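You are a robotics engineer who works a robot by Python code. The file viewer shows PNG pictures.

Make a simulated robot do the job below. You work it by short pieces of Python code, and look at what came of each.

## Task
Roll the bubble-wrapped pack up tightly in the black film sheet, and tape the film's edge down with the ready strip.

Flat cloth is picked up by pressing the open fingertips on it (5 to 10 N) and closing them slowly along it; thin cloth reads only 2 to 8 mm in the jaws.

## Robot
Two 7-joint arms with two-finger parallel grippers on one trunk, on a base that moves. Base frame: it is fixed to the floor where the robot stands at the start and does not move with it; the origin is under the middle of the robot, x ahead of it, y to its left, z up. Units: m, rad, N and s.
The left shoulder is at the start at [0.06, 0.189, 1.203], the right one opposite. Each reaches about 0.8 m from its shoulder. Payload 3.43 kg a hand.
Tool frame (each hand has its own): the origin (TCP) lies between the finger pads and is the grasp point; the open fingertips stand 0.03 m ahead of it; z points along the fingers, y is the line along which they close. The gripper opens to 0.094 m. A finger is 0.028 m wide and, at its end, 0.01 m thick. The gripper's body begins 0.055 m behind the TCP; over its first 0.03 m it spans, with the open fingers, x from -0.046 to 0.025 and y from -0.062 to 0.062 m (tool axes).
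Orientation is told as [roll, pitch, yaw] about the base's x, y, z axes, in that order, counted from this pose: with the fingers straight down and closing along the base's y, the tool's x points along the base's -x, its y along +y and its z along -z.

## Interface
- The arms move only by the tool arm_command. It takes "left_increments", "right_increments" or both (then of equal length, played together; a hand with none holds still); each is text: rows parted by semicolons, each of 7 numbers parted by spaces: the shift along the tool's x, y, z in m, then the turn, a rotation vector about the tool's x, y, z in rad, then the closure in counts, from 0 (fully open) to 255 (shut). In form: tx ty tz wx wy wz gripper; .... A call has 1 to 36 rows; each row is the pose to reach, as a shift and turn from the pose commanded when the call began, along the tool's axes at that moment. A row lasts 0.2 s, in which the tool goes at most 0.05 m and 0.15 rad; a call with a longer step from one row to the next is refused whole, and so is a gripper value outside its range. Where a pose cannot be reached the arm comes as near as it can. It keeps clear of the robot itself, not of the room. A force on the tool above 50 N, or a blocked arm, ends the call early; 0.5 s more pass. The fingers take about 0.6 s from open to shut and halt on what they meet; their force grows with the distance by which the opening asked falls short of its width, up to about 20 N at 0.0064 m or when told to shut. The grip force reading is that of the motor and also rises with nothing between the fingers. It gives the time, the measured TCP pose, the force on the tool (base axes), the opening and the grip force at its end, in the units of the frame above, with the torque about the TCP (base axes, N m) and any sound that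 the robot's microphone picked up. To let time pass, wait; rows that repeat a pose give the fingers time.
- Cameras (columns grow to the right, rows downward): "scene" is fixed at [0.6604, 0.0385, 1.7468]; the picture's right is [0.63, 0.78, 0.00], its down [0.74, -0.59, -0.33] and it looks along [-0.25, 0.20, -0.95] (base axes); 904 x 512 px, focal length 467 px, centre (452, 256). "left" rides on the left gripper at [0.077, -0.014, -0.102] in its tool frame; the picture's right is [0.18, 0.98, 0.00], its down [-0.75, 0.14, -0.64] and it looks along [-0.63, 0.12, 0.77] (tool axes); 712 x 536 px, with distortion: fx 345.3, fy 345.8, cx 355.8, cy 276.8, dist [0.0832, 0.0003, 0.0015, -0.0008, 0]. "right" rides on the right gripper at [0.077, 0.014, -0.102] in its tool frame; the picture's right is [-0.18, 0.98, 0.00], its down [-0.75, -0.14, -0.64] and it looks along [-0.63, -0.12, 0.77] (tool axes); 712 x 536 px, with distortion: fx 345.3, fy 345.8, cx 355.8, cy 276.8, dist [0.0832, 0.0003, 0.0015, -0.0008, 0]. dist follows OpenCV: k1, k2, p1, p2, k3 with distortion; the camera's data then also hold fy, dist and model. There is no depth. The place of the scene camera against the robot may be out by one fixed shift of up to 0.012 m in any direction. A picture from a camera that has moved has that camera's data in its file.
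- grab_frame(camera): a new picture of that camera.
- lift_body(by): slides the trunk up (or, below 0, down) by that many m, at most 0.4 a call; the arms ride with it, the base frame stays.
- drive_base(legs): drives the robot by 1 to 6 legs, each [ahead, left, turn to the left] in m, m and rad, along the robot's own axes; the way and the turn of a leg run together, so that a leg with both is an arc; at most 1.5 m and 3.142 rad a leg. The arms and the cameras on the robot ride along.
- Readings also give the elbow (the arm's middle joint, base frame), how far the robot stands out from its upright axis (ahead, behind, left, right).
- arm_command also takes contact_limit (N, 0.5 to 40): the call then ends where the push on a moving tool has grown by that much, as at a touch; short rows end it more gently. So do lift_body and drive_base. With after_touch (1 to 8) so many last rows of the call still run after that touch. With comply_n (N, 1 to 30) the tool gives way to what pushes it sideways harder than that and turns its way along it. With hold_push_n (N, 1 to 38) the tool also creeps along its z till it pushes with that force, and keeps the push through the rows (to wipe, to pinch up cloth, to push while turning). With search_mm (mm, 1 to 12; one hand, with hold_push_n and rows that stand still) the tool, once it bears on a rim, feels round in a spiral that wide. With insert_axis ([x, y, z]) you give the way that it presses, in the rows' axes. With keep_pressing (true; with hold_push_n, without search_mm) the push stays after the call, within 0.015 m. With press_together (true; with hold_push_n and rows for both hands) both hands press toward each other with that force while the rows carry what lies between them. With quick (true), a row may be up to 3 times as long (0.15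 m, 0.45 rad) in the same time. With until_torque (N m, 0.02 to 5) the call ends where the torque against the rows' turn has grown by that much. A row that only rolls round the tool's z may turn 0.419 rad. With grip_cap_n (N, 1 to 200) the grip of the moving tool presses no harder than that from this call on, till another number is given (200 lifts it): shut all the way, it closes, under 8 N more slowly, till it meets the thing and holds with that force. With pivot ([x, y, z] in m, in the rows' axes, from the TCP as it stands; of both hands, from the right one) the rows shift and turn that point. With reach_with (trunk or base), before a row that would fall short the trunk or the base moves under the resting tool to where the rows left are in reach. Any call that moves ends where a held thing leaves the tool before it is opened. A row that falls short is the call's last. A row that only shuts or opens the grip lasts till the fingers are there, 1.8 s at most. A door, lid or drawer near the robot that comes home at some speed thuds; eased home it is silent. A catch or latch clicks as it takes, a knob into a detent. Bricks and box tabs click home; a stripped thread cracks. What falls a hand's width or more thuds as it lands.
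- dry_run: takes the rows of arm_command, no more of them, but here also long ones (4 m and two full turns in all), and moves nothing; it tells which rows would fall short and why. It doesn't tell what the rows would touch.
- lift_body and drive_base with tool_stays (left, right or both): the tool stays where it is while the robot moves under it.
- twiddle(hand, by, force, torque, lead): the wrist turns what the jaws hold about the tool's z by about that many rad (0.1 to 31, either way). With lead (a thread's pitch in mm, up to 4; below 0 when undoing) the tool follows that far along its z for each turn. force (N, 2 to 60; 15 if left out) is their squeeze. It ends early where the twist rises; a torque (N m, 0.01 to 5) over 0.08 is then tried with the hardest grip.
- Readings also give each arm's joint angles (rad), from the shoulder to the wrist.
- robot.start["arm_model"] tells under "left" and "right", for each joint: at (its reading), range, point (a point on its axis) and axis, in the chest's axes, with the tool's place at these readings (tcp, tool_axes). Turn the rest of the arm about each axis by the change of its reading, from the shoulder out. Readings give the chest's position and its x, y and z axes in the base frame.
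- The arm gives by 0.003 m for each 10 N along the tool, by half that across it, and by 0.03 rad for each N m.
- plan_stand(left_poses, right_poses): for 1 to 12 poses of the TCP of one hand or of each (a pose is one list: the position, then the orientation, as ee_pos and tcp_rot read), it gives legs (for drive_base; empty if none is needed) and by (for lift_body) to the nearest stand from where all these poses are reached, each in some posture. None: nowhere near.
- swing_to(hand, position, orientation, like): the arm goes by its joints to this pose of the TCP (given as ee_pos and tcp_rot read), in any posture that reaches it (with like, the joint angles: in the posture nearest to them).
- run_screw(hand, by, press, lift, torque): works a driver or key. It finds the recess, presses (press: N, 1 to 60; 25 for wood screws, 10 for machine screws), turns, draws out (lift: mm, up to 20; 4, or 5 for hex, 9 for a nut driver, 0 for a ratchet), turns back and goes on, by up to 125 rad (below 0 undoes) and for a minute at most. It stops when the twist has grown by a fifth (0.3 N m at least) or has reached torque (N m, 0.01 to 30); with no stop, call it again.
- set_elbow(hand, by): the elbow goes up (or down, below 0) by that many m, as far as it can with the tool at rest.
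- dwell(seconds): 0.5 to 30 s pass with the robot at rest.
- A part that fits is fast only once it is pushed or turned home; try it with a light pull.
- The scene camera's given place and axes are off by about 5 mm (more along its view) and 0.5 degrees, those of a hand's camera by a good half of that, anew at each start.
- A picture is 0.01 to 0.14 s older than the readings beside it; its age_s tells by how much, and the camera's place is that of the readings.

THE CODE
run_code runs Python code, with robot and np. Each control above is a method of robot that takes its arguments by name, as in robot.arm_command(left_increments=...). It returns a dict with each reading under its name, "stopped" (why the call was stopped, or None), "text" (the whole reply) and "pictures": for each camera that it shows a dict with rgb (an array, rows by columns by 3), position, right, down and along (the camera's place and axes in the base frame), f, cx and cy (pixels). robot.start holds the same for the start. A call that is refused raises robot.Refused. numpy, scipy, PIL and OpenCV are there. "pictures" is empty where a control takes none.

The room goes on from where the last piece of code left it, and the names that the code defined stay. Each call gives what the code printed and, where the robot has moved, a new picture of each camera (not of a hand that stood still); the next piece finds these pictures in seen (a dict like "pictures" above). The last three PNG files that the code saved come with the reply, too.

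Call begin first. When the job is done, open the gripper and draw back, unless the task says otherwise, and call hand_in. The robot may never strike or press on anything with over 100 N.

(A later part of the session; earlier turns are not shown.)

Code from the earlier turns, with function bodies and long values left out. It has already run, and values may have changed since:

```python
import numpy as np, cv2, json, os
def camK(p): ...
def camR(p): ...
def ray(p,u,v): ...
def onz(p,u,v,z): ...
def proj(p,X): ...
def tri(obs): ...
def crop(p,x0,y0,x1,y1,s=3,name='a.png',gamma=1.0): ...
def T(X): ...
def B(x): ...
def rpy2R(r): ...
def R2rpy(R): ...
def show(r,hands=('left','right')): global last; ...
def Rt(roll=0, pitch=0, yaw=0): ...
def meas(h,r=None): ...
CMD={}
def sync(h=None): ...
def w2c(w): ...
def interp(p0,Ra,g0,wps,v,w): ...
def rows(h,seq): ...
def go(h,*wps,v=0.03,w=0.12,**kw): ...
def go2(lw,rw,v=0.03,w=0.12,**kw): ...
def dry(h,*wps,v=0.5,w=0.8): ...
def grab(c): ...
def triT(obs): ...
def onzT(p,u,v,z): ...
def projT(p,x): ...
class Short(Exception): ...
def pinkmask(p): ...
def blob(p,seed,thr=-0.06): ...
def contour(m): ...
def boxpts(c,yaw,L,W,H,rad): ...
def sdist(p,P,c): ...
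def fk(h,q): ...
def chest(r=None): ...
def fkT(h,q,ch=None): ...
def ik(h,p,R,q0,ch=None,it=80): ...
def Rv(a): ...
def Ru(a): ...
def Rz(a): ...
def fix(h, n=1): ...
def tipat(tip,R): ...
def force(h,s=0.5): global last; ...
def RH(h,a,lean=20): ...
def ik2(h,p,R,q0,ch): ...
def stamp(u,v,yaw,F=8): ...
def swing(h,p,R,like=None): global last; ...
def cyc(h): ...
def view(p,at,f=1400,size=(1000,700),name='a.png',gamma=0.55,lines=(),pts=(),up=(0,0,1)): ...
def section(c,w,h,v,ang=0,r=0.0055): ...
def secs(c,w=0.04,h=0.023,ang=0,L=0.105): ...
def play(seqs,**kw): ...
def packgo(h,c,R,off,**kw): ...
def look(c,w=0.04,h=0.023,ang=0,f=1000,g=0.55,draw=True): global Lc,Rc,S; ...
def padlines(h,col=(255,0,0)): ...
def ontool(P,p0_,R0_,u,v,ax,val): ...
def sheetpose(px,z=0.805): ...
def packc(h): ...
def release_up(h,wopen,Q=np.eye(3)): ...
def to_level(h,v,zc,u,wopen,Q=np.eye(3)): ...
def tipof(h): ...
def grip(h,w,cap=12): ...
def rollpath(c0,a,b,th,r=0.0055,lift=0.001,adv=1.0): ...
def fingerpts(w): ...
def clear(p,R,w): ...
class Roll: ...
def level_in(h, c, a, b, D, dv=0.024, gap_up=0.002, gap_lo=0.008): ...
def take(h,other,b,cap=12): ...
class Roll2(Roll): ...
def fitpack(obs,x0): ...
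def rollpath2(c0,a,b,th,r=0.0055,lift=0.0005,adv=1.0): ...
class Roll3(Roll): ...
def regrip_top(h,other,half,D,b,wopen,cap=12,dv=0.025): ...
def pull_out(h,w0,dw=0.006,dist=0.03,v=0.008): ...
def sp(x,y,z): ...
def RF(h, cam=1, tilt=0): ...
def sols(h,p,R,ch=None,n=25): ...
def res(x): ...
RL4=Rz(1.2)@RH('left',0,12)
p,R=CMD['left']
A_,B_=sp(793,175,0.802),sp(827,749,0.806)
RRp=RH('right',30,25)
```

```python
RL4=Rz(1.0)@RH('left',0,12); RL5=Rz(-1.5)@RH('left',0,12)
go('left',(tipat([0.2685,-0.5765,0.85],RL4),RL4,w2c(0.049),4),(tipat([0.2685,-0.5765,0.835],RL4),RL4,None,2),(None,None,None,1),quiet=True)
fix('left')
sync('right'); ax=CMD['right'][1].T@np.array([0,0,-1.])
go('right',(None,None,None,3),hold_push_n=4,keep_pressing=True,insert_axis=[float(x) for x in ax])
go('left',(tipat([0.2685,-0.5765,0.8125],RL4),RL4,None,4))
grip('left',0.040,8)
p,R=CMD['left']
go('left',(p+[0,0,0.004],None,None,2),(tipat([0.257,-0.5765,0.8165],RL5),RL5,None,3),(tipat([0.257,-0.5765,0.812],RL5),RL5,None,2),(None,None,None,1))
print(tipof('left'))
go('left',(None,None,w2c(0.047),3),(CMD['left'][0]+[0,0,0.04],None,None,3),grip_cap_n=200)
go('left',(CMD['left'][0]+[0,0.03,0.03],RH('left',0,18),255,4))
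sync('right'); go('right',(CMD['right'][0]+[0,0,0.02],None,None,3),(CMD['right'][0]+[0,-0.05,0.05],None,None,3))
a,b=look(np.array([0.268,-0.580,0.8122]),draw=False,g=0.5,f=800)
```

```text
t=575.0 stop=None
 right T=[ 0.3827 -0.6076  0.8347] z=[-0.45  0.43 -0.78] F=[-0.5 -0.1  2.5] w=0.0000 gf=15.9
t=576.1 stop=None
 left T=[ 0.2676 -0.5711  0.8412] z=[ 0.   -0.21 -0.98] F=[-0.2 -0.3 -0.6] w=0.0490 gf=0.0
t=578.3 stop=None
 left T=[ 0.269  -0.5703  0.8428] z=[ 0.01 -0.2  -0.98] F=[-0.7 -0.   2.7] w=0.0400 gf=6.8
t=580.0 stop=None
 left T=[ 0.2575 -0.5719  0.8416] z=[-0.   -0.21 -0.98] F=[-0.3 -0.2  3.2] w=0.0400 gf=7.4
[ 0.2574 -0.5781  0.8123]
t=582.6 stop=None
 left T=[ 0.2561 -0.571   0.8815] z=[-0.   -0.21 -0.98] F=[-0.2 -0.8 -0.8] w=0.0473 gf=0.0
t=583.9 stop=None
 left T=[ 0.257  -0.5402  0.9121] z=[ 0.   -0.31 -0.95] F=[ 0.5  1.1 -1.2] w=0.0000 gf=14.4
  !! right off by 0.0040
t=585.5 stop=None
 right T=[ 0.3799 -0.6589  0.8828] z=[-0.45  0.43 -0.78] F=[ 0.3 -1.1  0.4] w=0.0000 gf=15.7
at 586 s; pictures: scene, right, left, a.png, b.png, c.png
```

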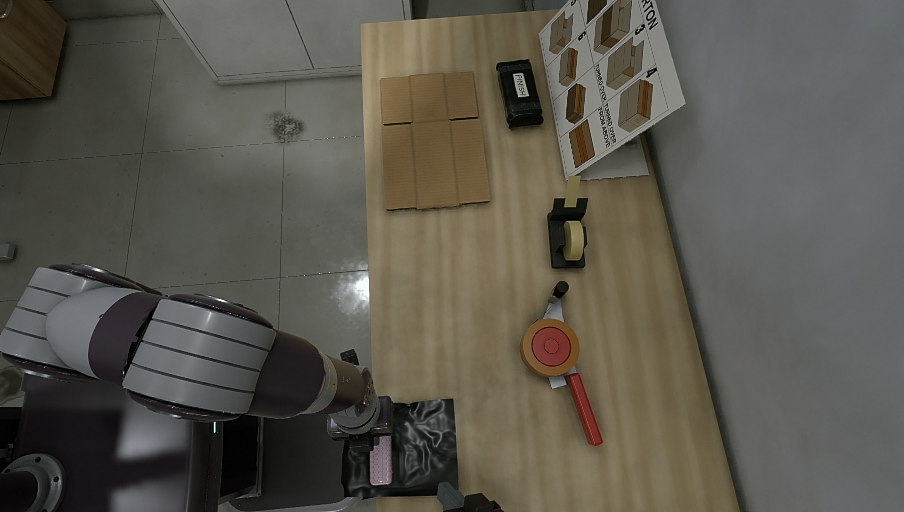

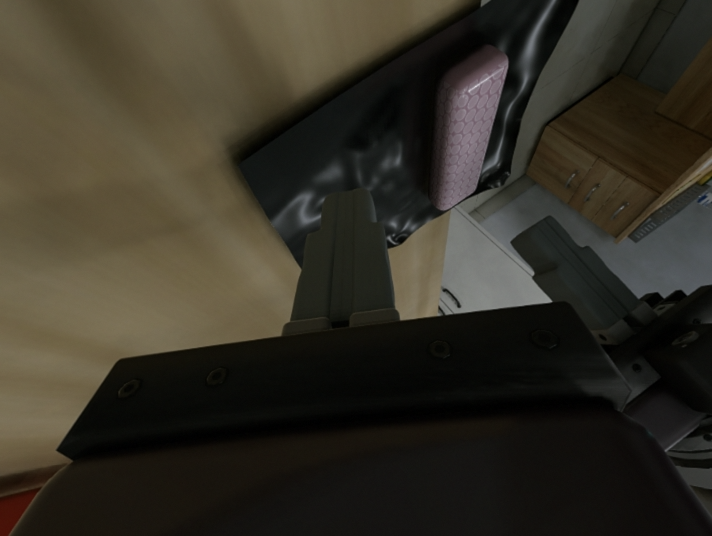

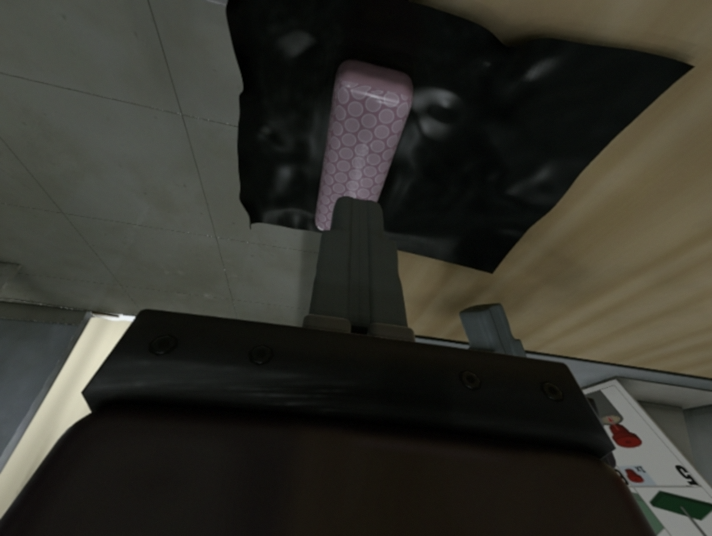

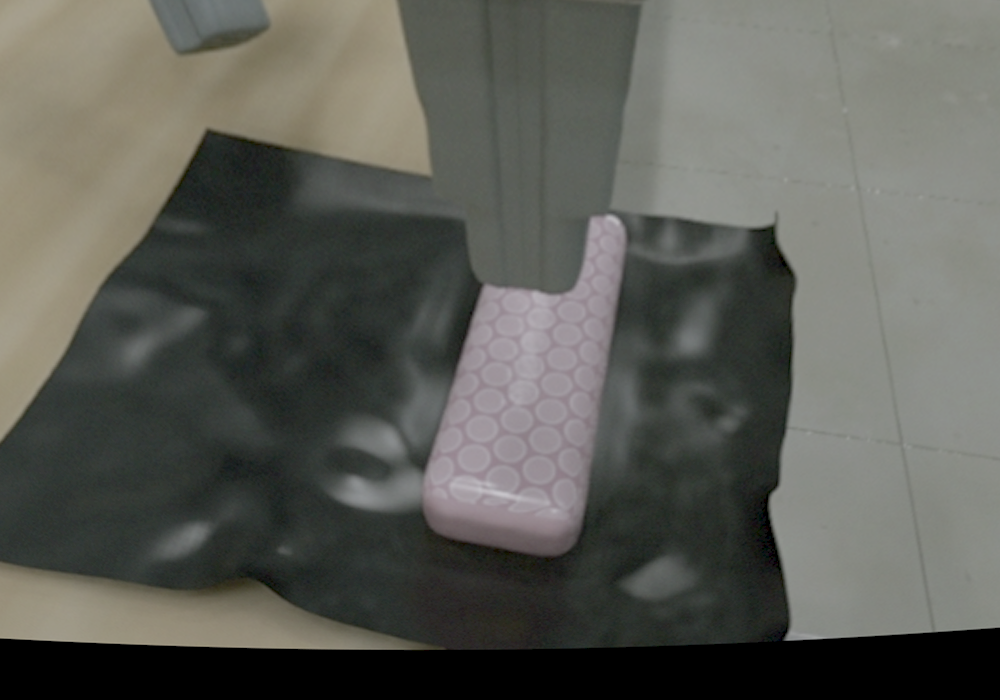

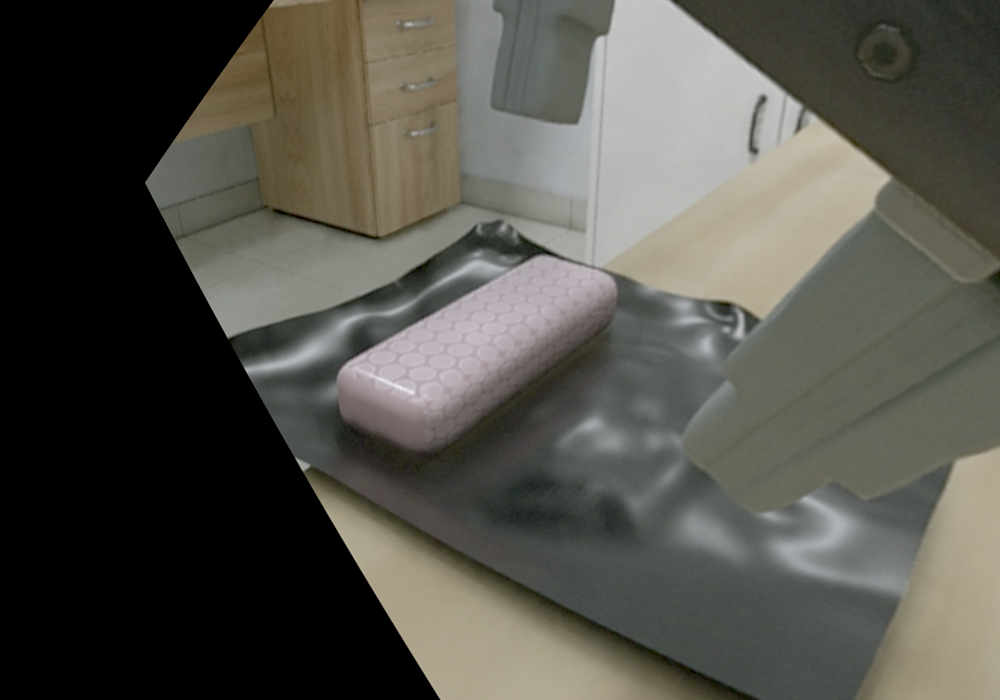

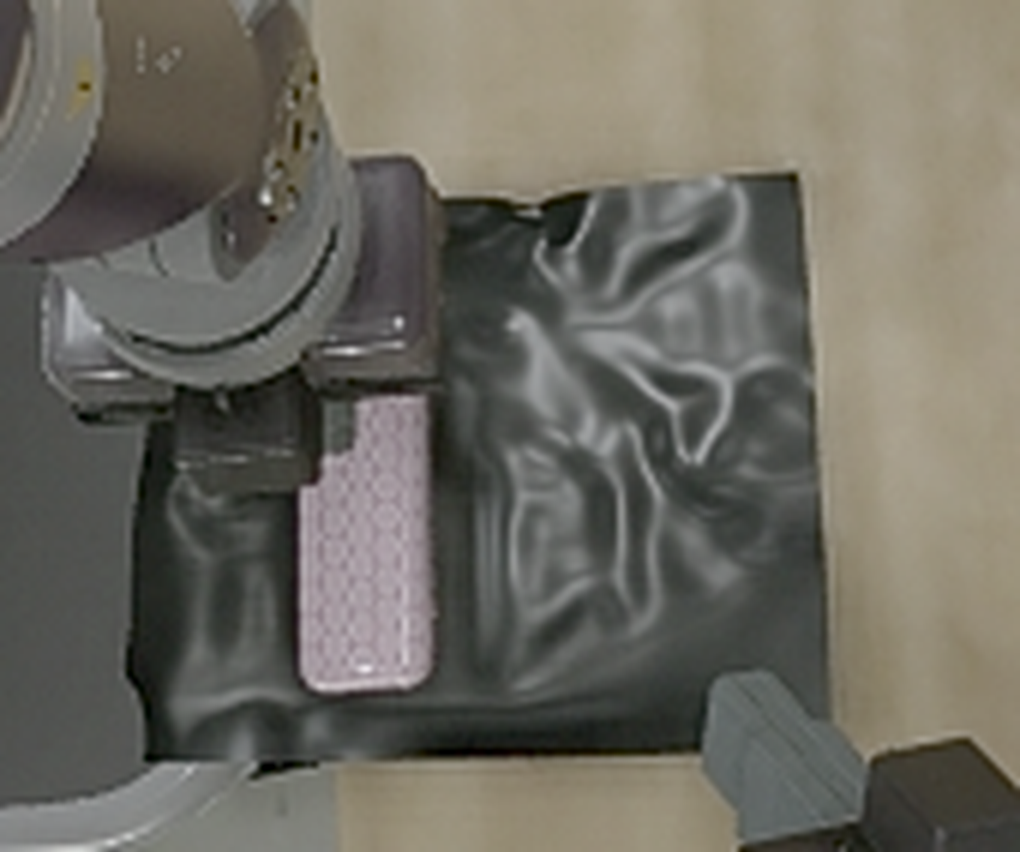

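```python
RRu=RH('right',0,20)
go('right',(tipat([0.33,-0.74,0.92],RRu),RRu,None,4))
c0,_=chest(); print(c0)
last=robot.drive_base(legs=[[float(-0.22-c0[0]),float(-0.48-c0[1]),0]]); sync(); show(last); print(chest())
```

```text
  !! right off by 0.0046
t=587.0 stop=None
 right T=[ 0.3269 -0.7522  0.9453] z=[ 0.    0.34 -0.94] F=[ 0.3 -0.2  0.6] w=0.0000 gf=16.2
[-0.0934 -0.5675  1.1964]
t=589.0 stop=None
 left T=[ 0.1282 -0.4534  0.9115] z=[ 0.   -0.31 -0.95] F=[-0.4  0.3  1.4] w=0.0000 gf=14.9
 right T=[ 0.1996 -0.6653  0.9461] z=[-0.    0.34 -0.94] F=[ 0.6 -0.1  0.5] w=0.0000 gf=15.4
(array([-0.2203, -0.4794,  1.1956]), array([[ 1.    ,  0.0026,  0.002 ],
       [-0.0026,  1.    , -0.0007],
       [-0.0021,  0.0007,  1.    ]]))
at 589 s; pictures: scene, right, left
```

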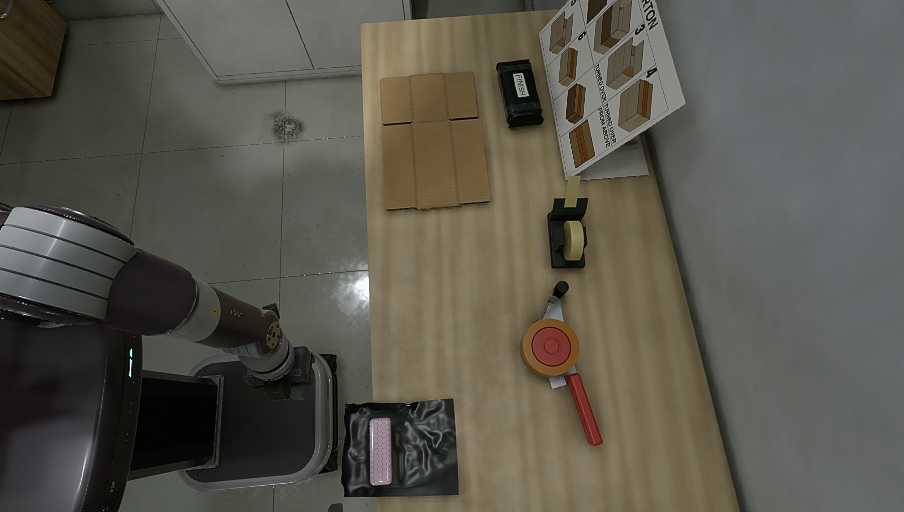

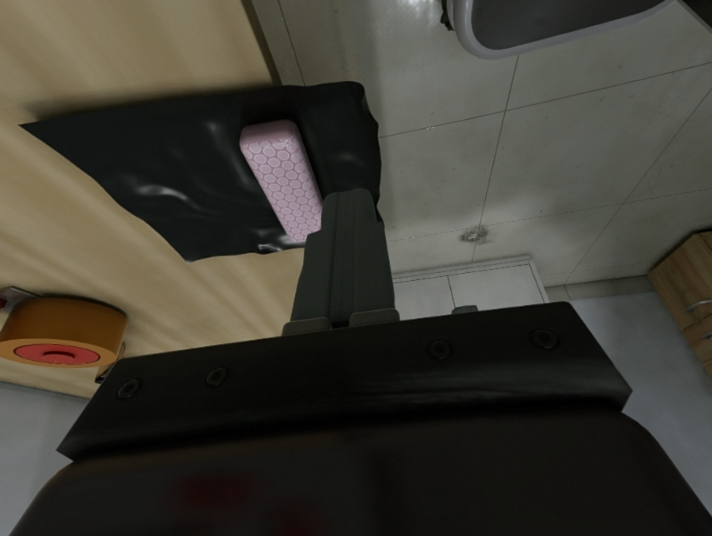

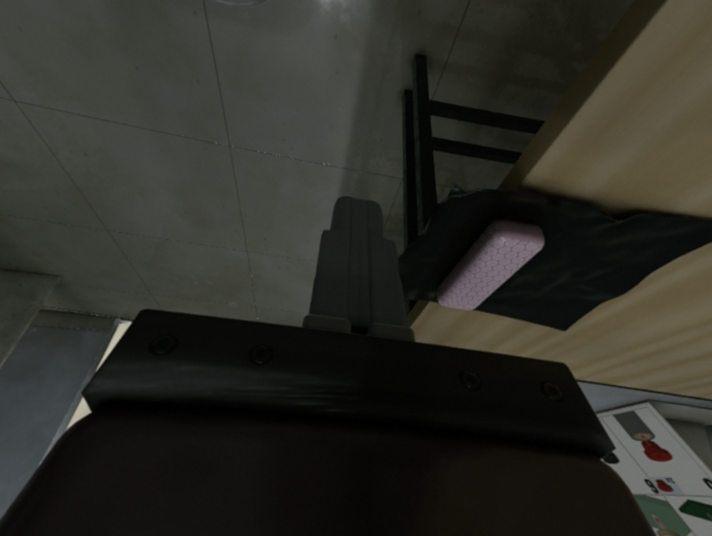

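```python
Rl=RH('left',0,18)
go('left',(tipat([0.27,-0.50,0.90],Rl),Rl,None),(tipat([0.292,-0.583,0.86],Rl),Rl,None),v=0.02,quiet=True); fix('left'); print(tipof('left'))
R45=RH('right',-45,20); R90=RH('right',-90,15); RV=RH('right',-90,0)
wp=[(tipat([0.20,-0.72,0.85],R45),R45,w2c(0.029)),(tipat([0.205,-0.72,0.755],R90),R90),(tipat([0.205,-0.62,0.755],RV),RV),(tipat([0.205,-0.578,0.755],RV),RV)]
dry('right',*wp,v=0.02,w=0.1)
```

```text
[ 0.2938 -0.5843  0.8605]
every row is in reach
at 593 s; pictures: scene, left
```

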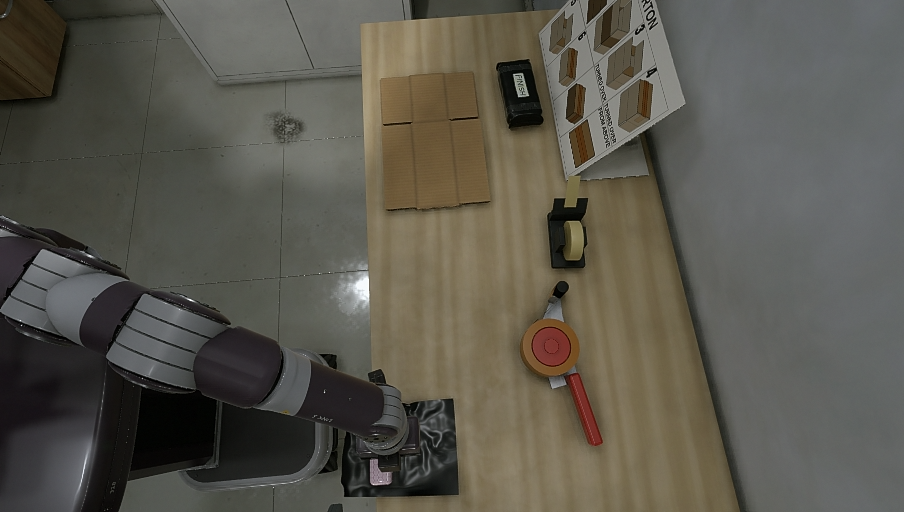

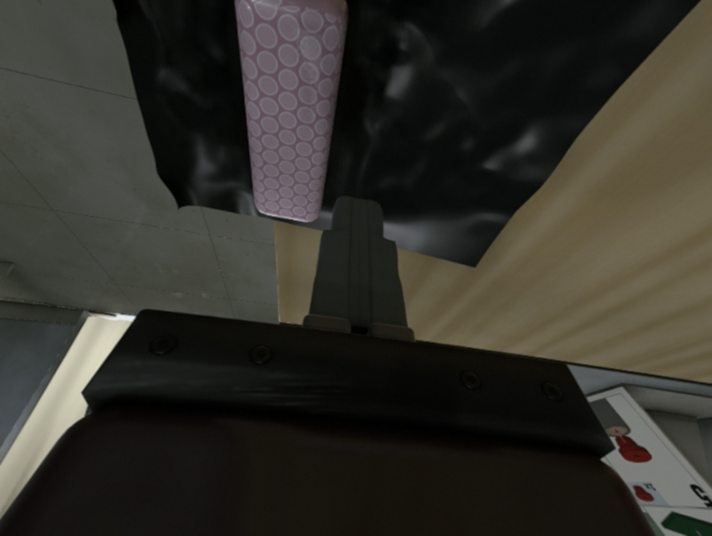

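```python
go('right',*wp[:2],v=0.02,w=0.1,contact_limit=None) if False else go('right',*wp[:2],v=0.02,w=0.1)
go('right',*wp[2:],v=0.02,w=0.1); fix('right'); print(tipof('right'),tipof('left'),chest()[0])
a,b=look(np.array([0.25,-0.580,0.805]),draw=False,g=0.5,f=800)
```

```text
t=596.8 stop=None
 right T=[ 0.1758 -0.7269  0.7558] z=[0.97 0.26 0.  ] F=[ 0.6  0.4 -0.1] w=0.0289 gf=0.0
t=599.1 stop=None
 right T=[ 0.1757 -0.5786  0.7553] z=[ 1. -0. -0.] F=[-0.7 -0.   0.1] w=0.0289 gf=0.1
[ 0.2059 -0.5761  0.7543] [ 0.2936 -0.5822  0.861 ] [-0.2204 -0.4806  1.1853]
at 600 s; pictures: scene, right, a.png, b.png, c.png
```

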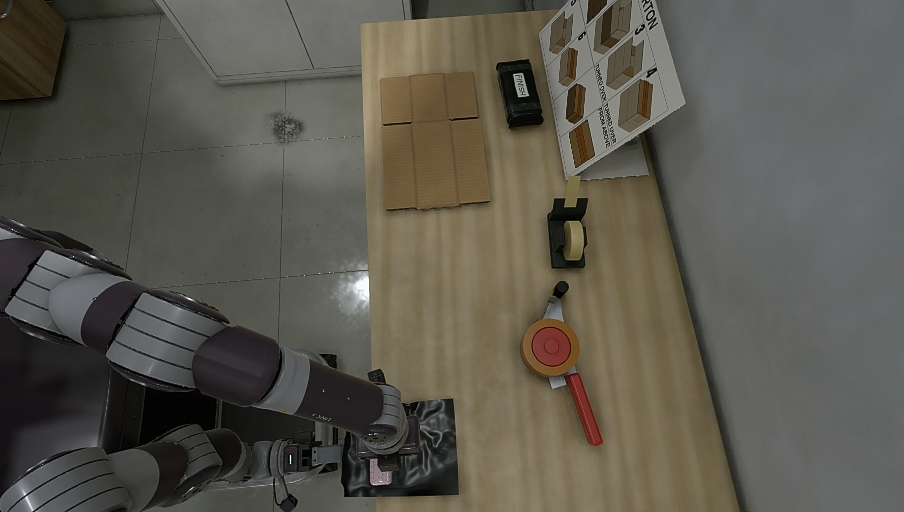

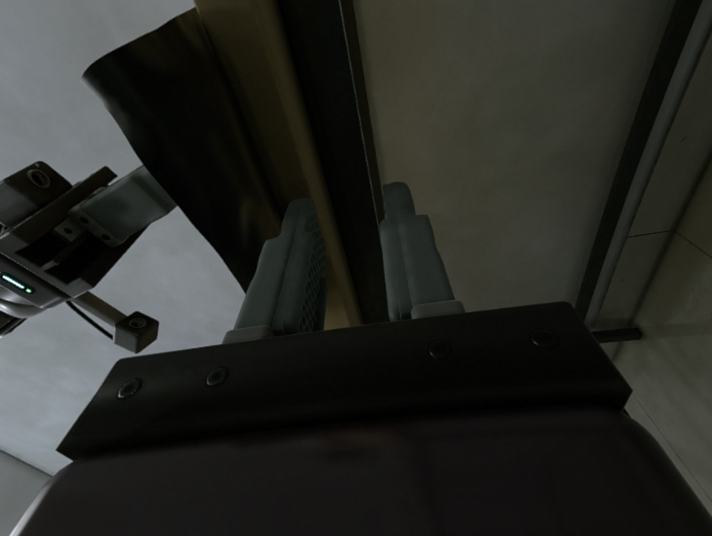

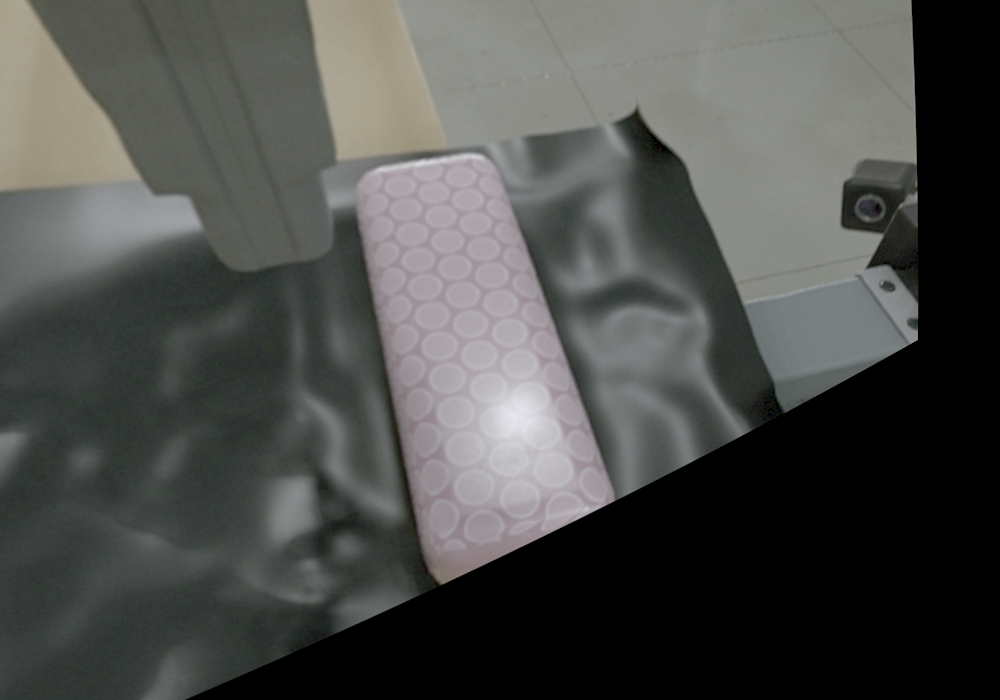

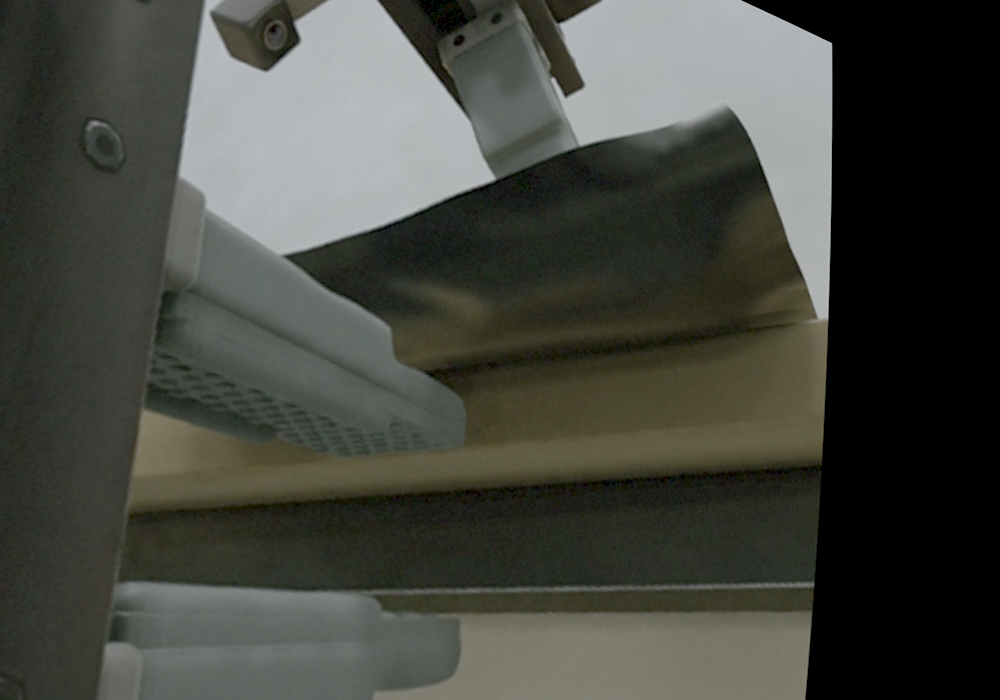

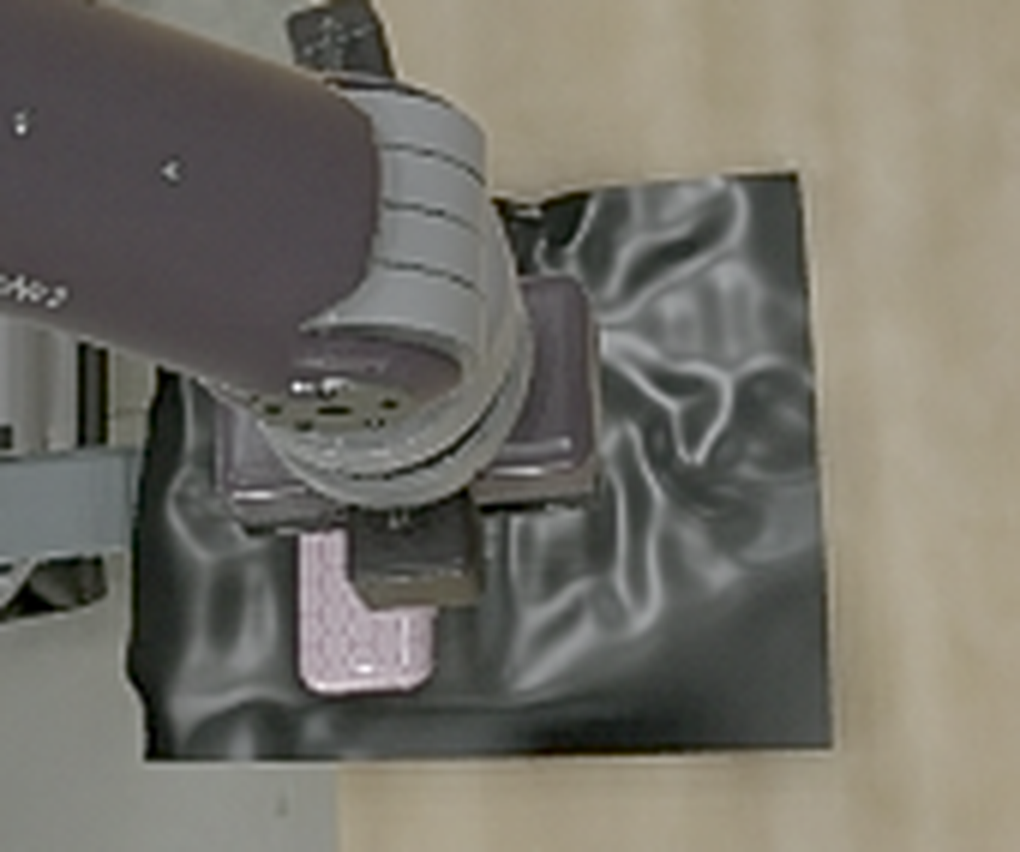

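```python
def tgo(h,*tips,R=None,n=None,**kw):
    R=CMD[h][1] if R is None else R
    return go(h,*[(tipat(t,R),R,None,n or 2) for t in tips],**kw)
def touch(h,tip,R=None,lim=3,n=8,**kw):
    try: tgo(h,tip,R=R,n=n,contact_limit=lim,**kw); hit=False
    except Short as e:
        if str(e)=='dry': raise
        hit=True
    sync(h); print('  touch' if hit else '  no touch',tipof(h)); return hit
def press(h,N,d=(0,0,-1),n=3,keep=True):
    sync(h); ax=CMD[h][1].T@np.array(d,float)
    kw={'keep_pressing':True} if keep else {}
    go(h,(None,None,None,n),hold_push_n=N,insert_axis=[float(x) for x in ax],**kw); sync(h)
tgo('left',[0.293,-0.582,0.83],[0.293,-0.582,0.811],R=Rl,quiet=True); fix('left'); print(tipof('left'))
tgo('left',[0.290,-0.582,0.810],R=Rl,quiet=True)
touch('left',[0.290,-0.582,0.800],R=Rl)
press('left',4)
print(tipof('left'))
sync('right')
tgo('right',[0.222,-0.577,0.772],R=RV); print(tipof('right'))
sync('right')
tgo('right',[0.232,-0.577,0.790],[0.2335,-0.577,0.800],R=RV,n=3); print(tipof('right'))
a,b=look(np.array([0.25,-0.580,0.815]),draw=False,g=0.5,f=800)
```

```text
[ 0.2944 -0.5805  0.8116]
  >>  | stopped in row 6 (left hand): touch
t=604.2 stop=stopped in row 6 (left hand): touch
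 left T=[ 0.2925 -0.5729  0.8341] z=[ 0.   -0.31 -0.95] F=[-0.2 -0.   0.5] w=0.0000 gf=14.2
  no touch [ 0.2925 -0.5822  0.8056]
t=605.0 stop=None
 left T=[ 0.2926 -0.573   0.834 ] z=[ 0.   -0.31 -0.95] F=[-1.1  0.6  5.3] w=0.0000 gf=14.3
[ 0.2927 -0.5822  0.8055]
t=605.9 stop=None
 right T=[ 0.1912 -0.5774  0.7737] z=[ 1.  0. -0.] F=[ 0.  -0.2 -0.5] w=0.0289 gf=0.1
[ 0.2212 -0.5774  0.7736]
t=607.4 stop=None
 right T=[ 0.2038 -0.5775  0.7988] z=[1. 0. 0.] F=[-1.  -0.8  0.8] w=0.0289 gf=0.0
[ 0.2338 -0.5774  0.7989]
at 607 s; pictures: scene, right, left, a.png, b.png, c.png
```

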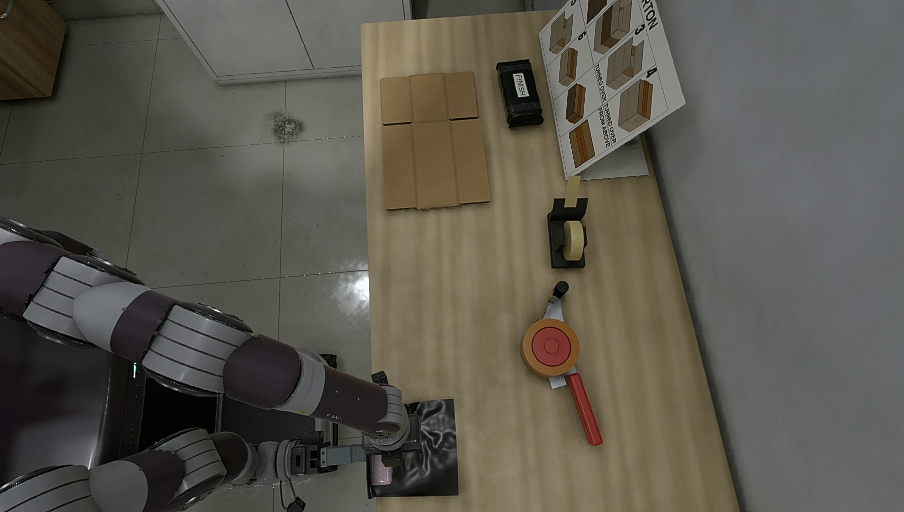

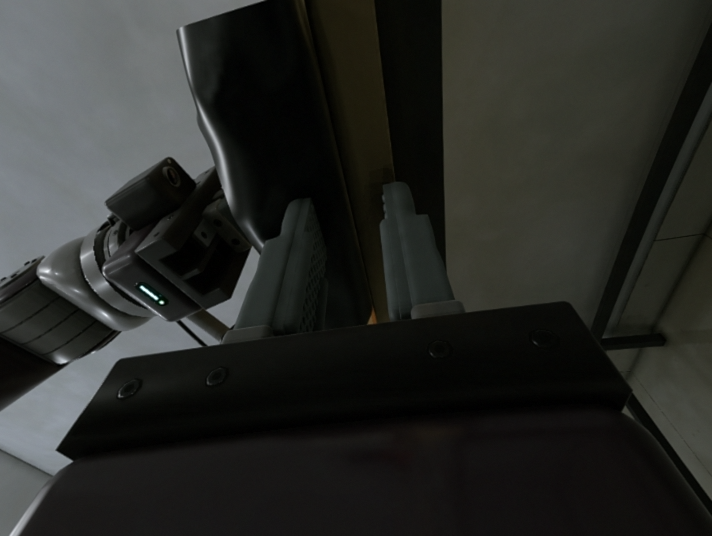

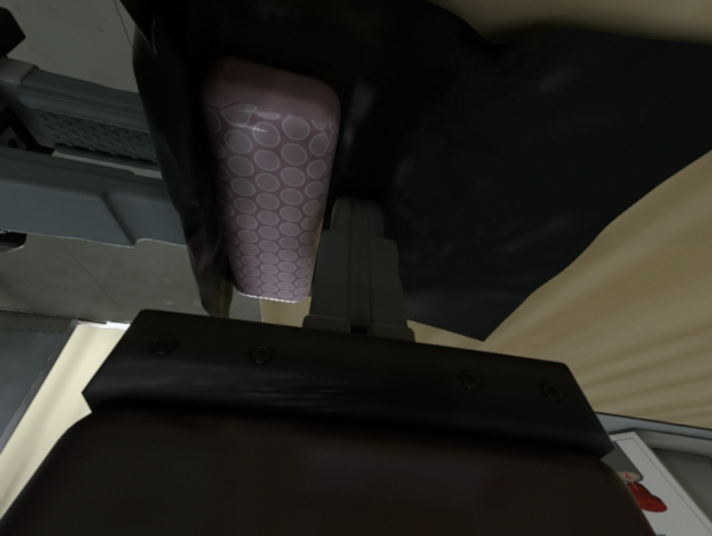

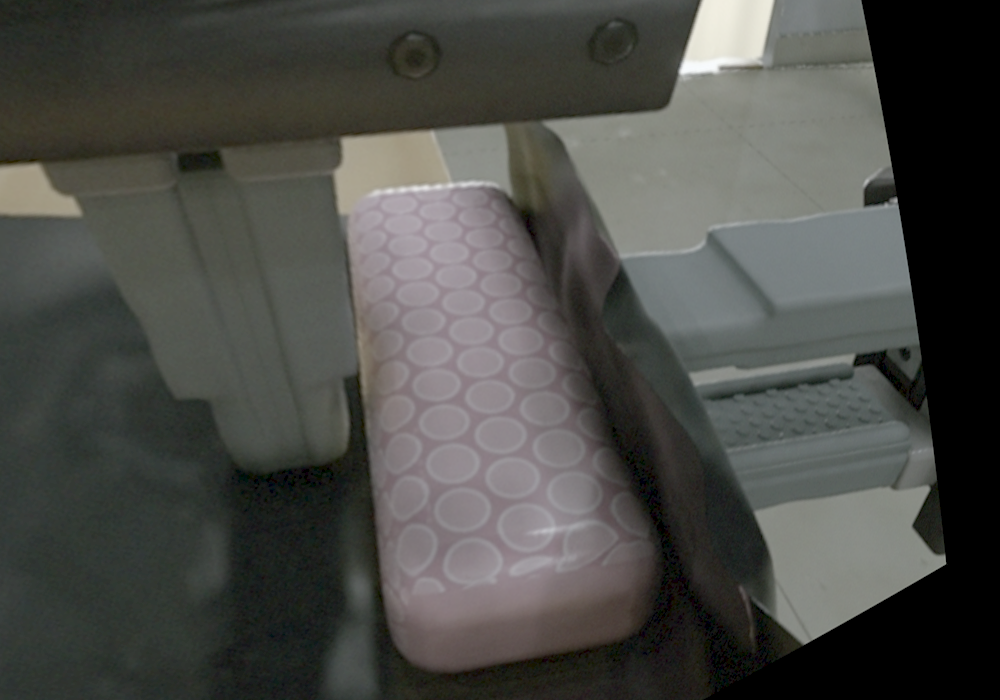

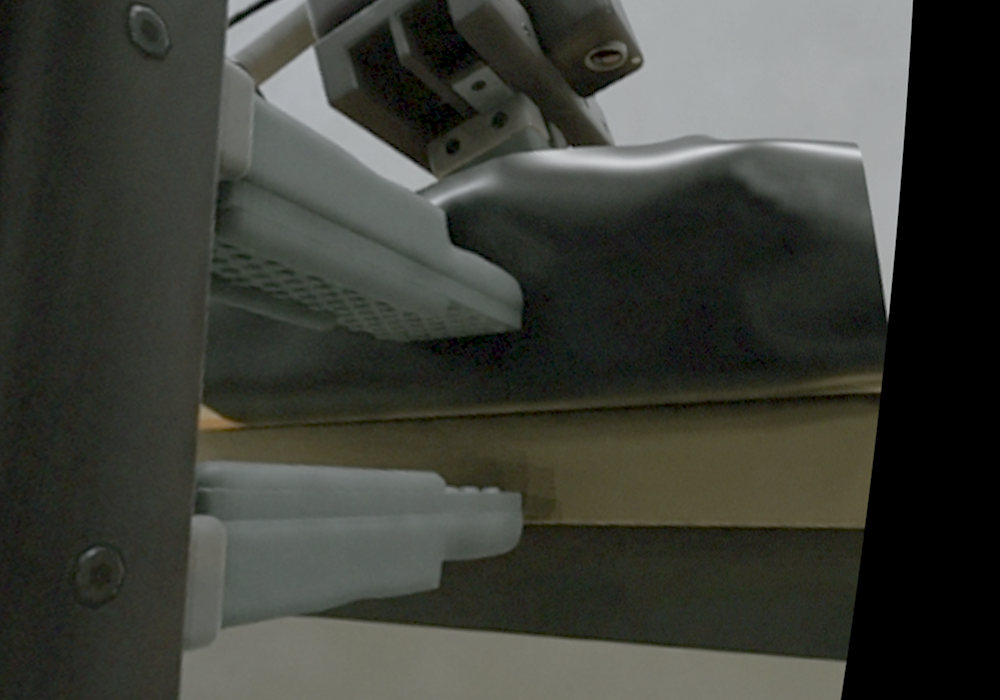

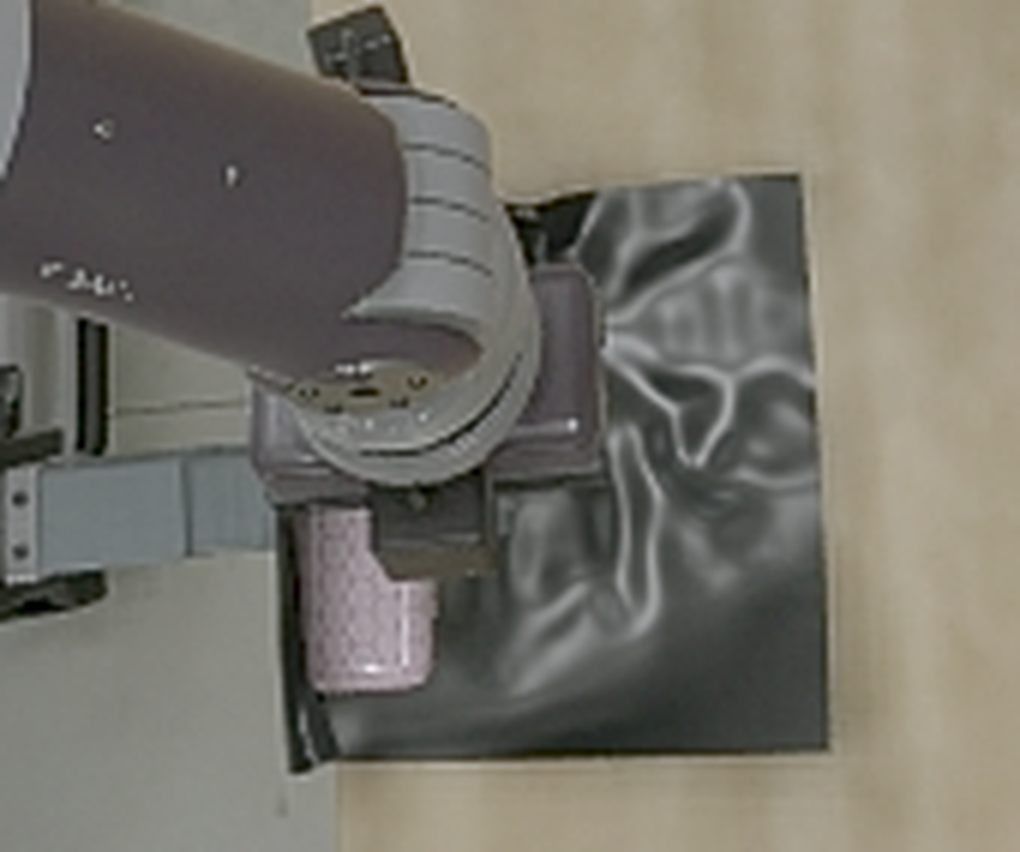

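```python
def touch(h,tip,R=None,lim=3,n=8,**kw):
    tgo(h,tip,R=R,n=n,contact_limit=lim,**kw); hit=last['stopped'] is not None
    sync(h); print('  touch' if hit else '  no touch',tipof(h)); return hit
sync('right')
tgo('right',[0.2345,-0.577,0.808],[0.236,-0.577,0.812],R=RV); print(tipof('right'))
sync('right')
tgo('right',[0.239,-0.577,0.8125],R=RV); print(tipof('right'))
sync('left'); p,R=CMD['left']; ax=R.T@np.array([0,0,-1.])
go('left',(p+[-0.009,0,0],None,None,5),hold_push_n=4,insert_axis=[float(x) for x in ax],keep_pressing=True); sync('left'); print(tipof('left'))
a,b=look(np.array([0.25,-0.580,0.815]),draw=False,g=0.5,f=800)
```

```text
t=608.6 stop=None
 right T=[ 0.2044 -0.5763  0.812 ] z=[1. 0. 0.] F=[-0.   0.6  1. ] w=0.0289 gf=0.0
[ 0.2344 -0.5762  0.812 ]
t=609.5 stop=None
 right T=[ 0.2116 -0.5758  0.8112] z=[ 1.   -0.   -0.01] F=[-0.7 -0.9  0.6] w=0.0289 gf=0.0
[ 0.2416 -0.5759  0.811 ]
t=610.8 stop=None
 left T=[ 0.2837 -0.5713  0.8335] z=[ 0.01 -0.31 -0.95] F=[ 0.8 -0.4  4.5] w=0.0000 gf=14.2
[ 0.2838 -0.5805  0.805 ]
at 611 s; pictures: scene, right, left, a.png, b.png, c.png
```

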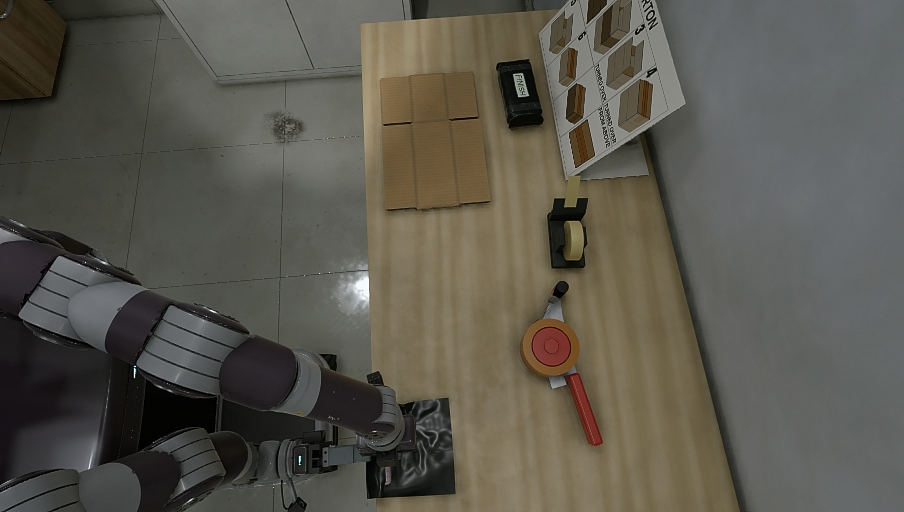

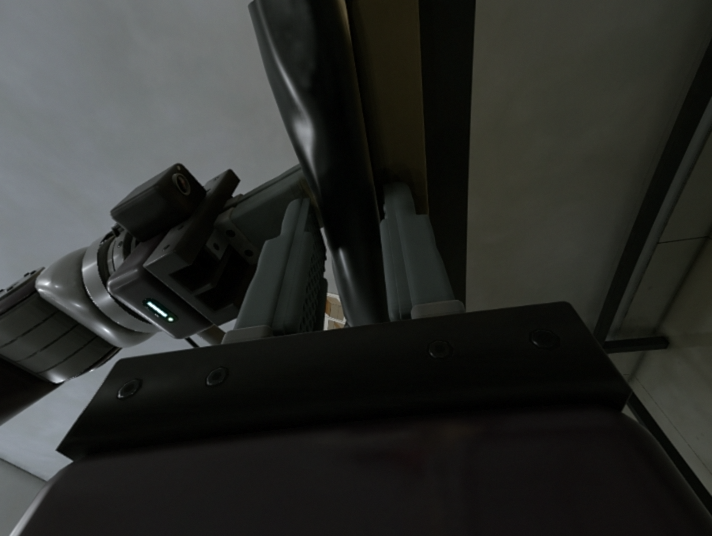

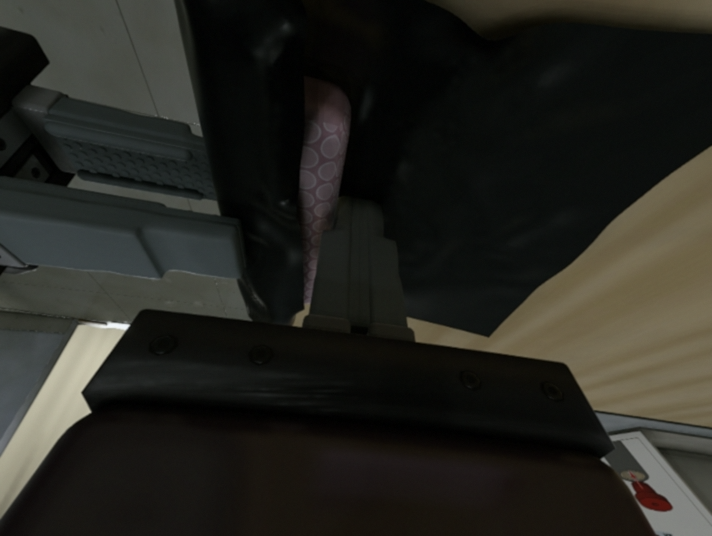

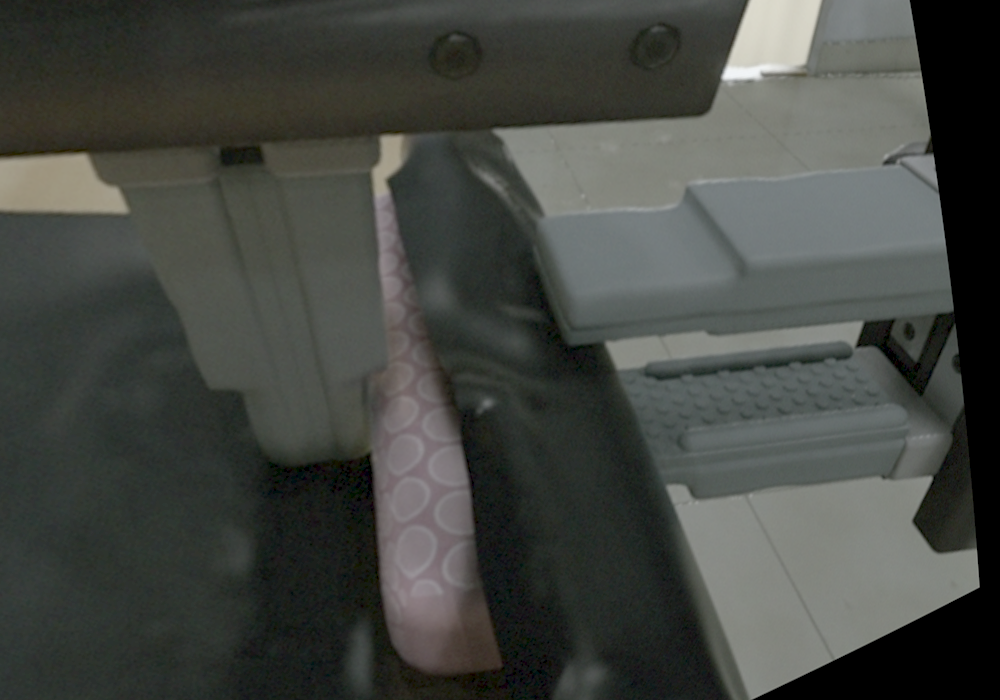

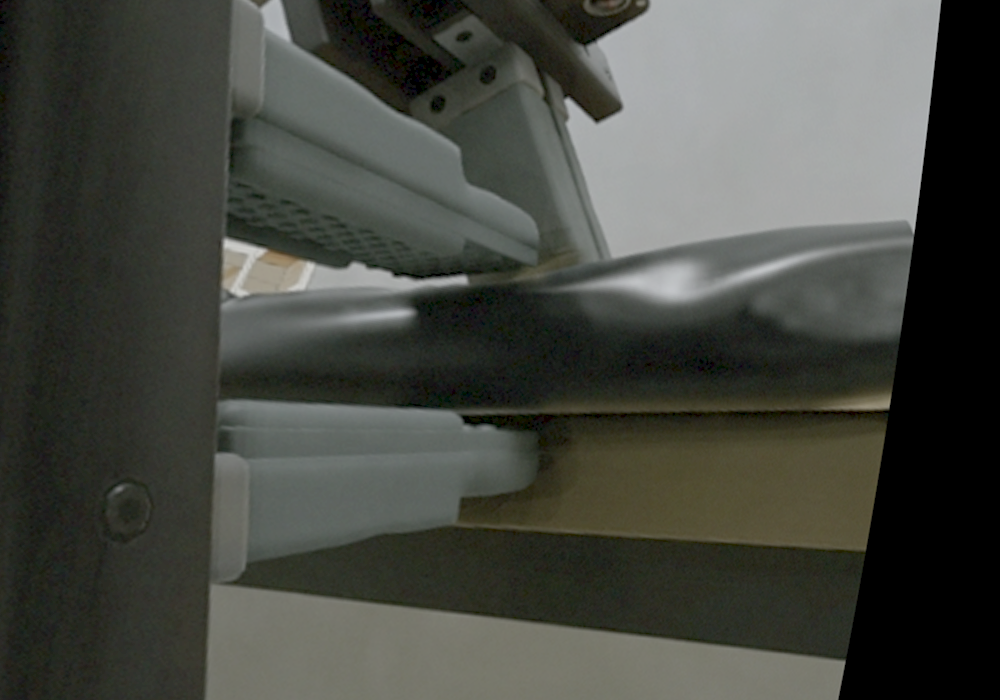

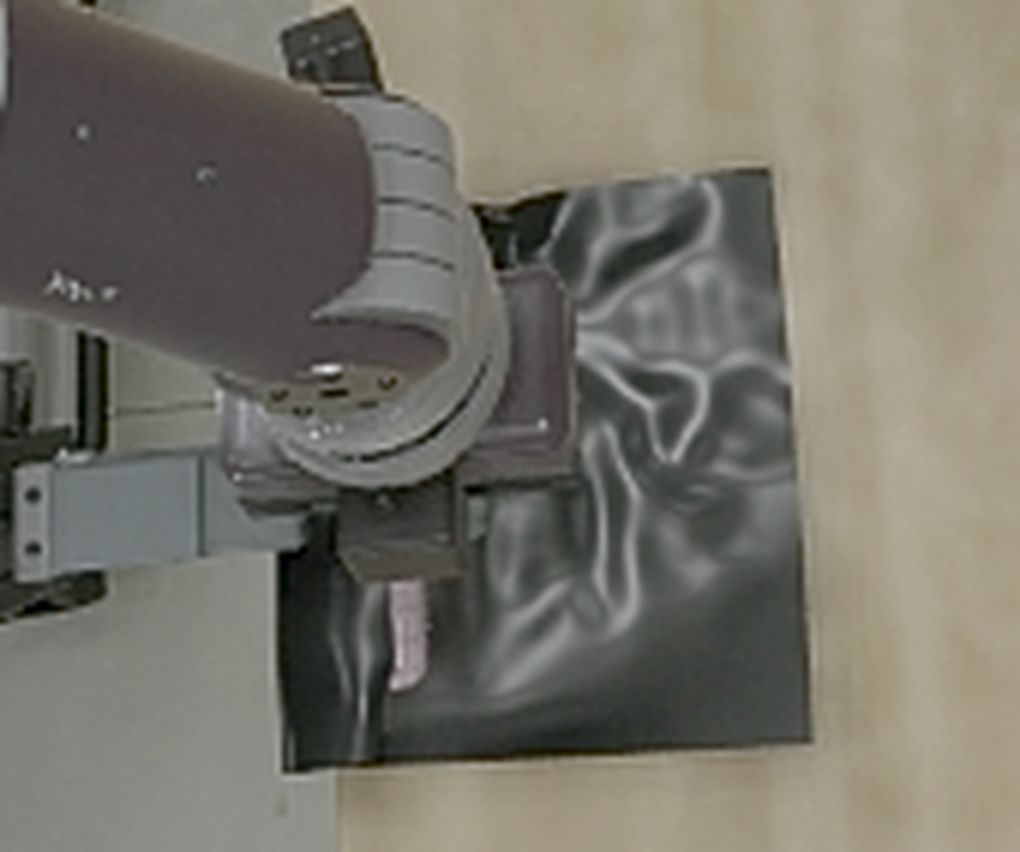

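```python
sync('right')
go('right',(None,None,w2c(0.018),2),(None,None,None,4),grip_cap_n=2.5)
sync('left'); p,R=CMD['left']
go('left',(p+[0,0,0.003],None,None,2)); print(tipof('left'))
go('left',(p+[-0.010,0,0.003],None,None,8),contact_limit=8); sync('left'); print(tipof('left'),tipof('right'),T(last['right_wrist_force']),last['right_gripper_width'])
a,b=look(np.array([0.25,-0.580,0.815]),draw=False,g=0.5,f=800)
```

```text
t=612.6 stop=None
 right T=[ 0.2113 -0.5775  0.8113] z=[ 1. -0.  0.] F=[-1.   0.2  2.5] w=0.0263 gf=1.9
t=613.4 stop=None
 left T=[ 0.2826 -0.573   0.8344] z=[ 0.   -0.31 -0.95] F=[ 1.5 -0.3 -0.7] w=0.0000 gf=14.3
[ 0.2827 -0.5821  0.8058]
t=615.5 stop=None
 left T=[ 0.2735 -0.5718  0.8345] z=[ 0.   -0.31 -0.95] F=[ 2.4 -0.4 -2.4] w=0.0000 gf=14.9
[ 0.2736 -0.5811  0.806 ] [ 0.2407 -0.5777  0.8111] [-2.422   1.2585  2.5   ] 0.0264
at 616 s; pictures: scene, left, a.png, b.png, c.png
```

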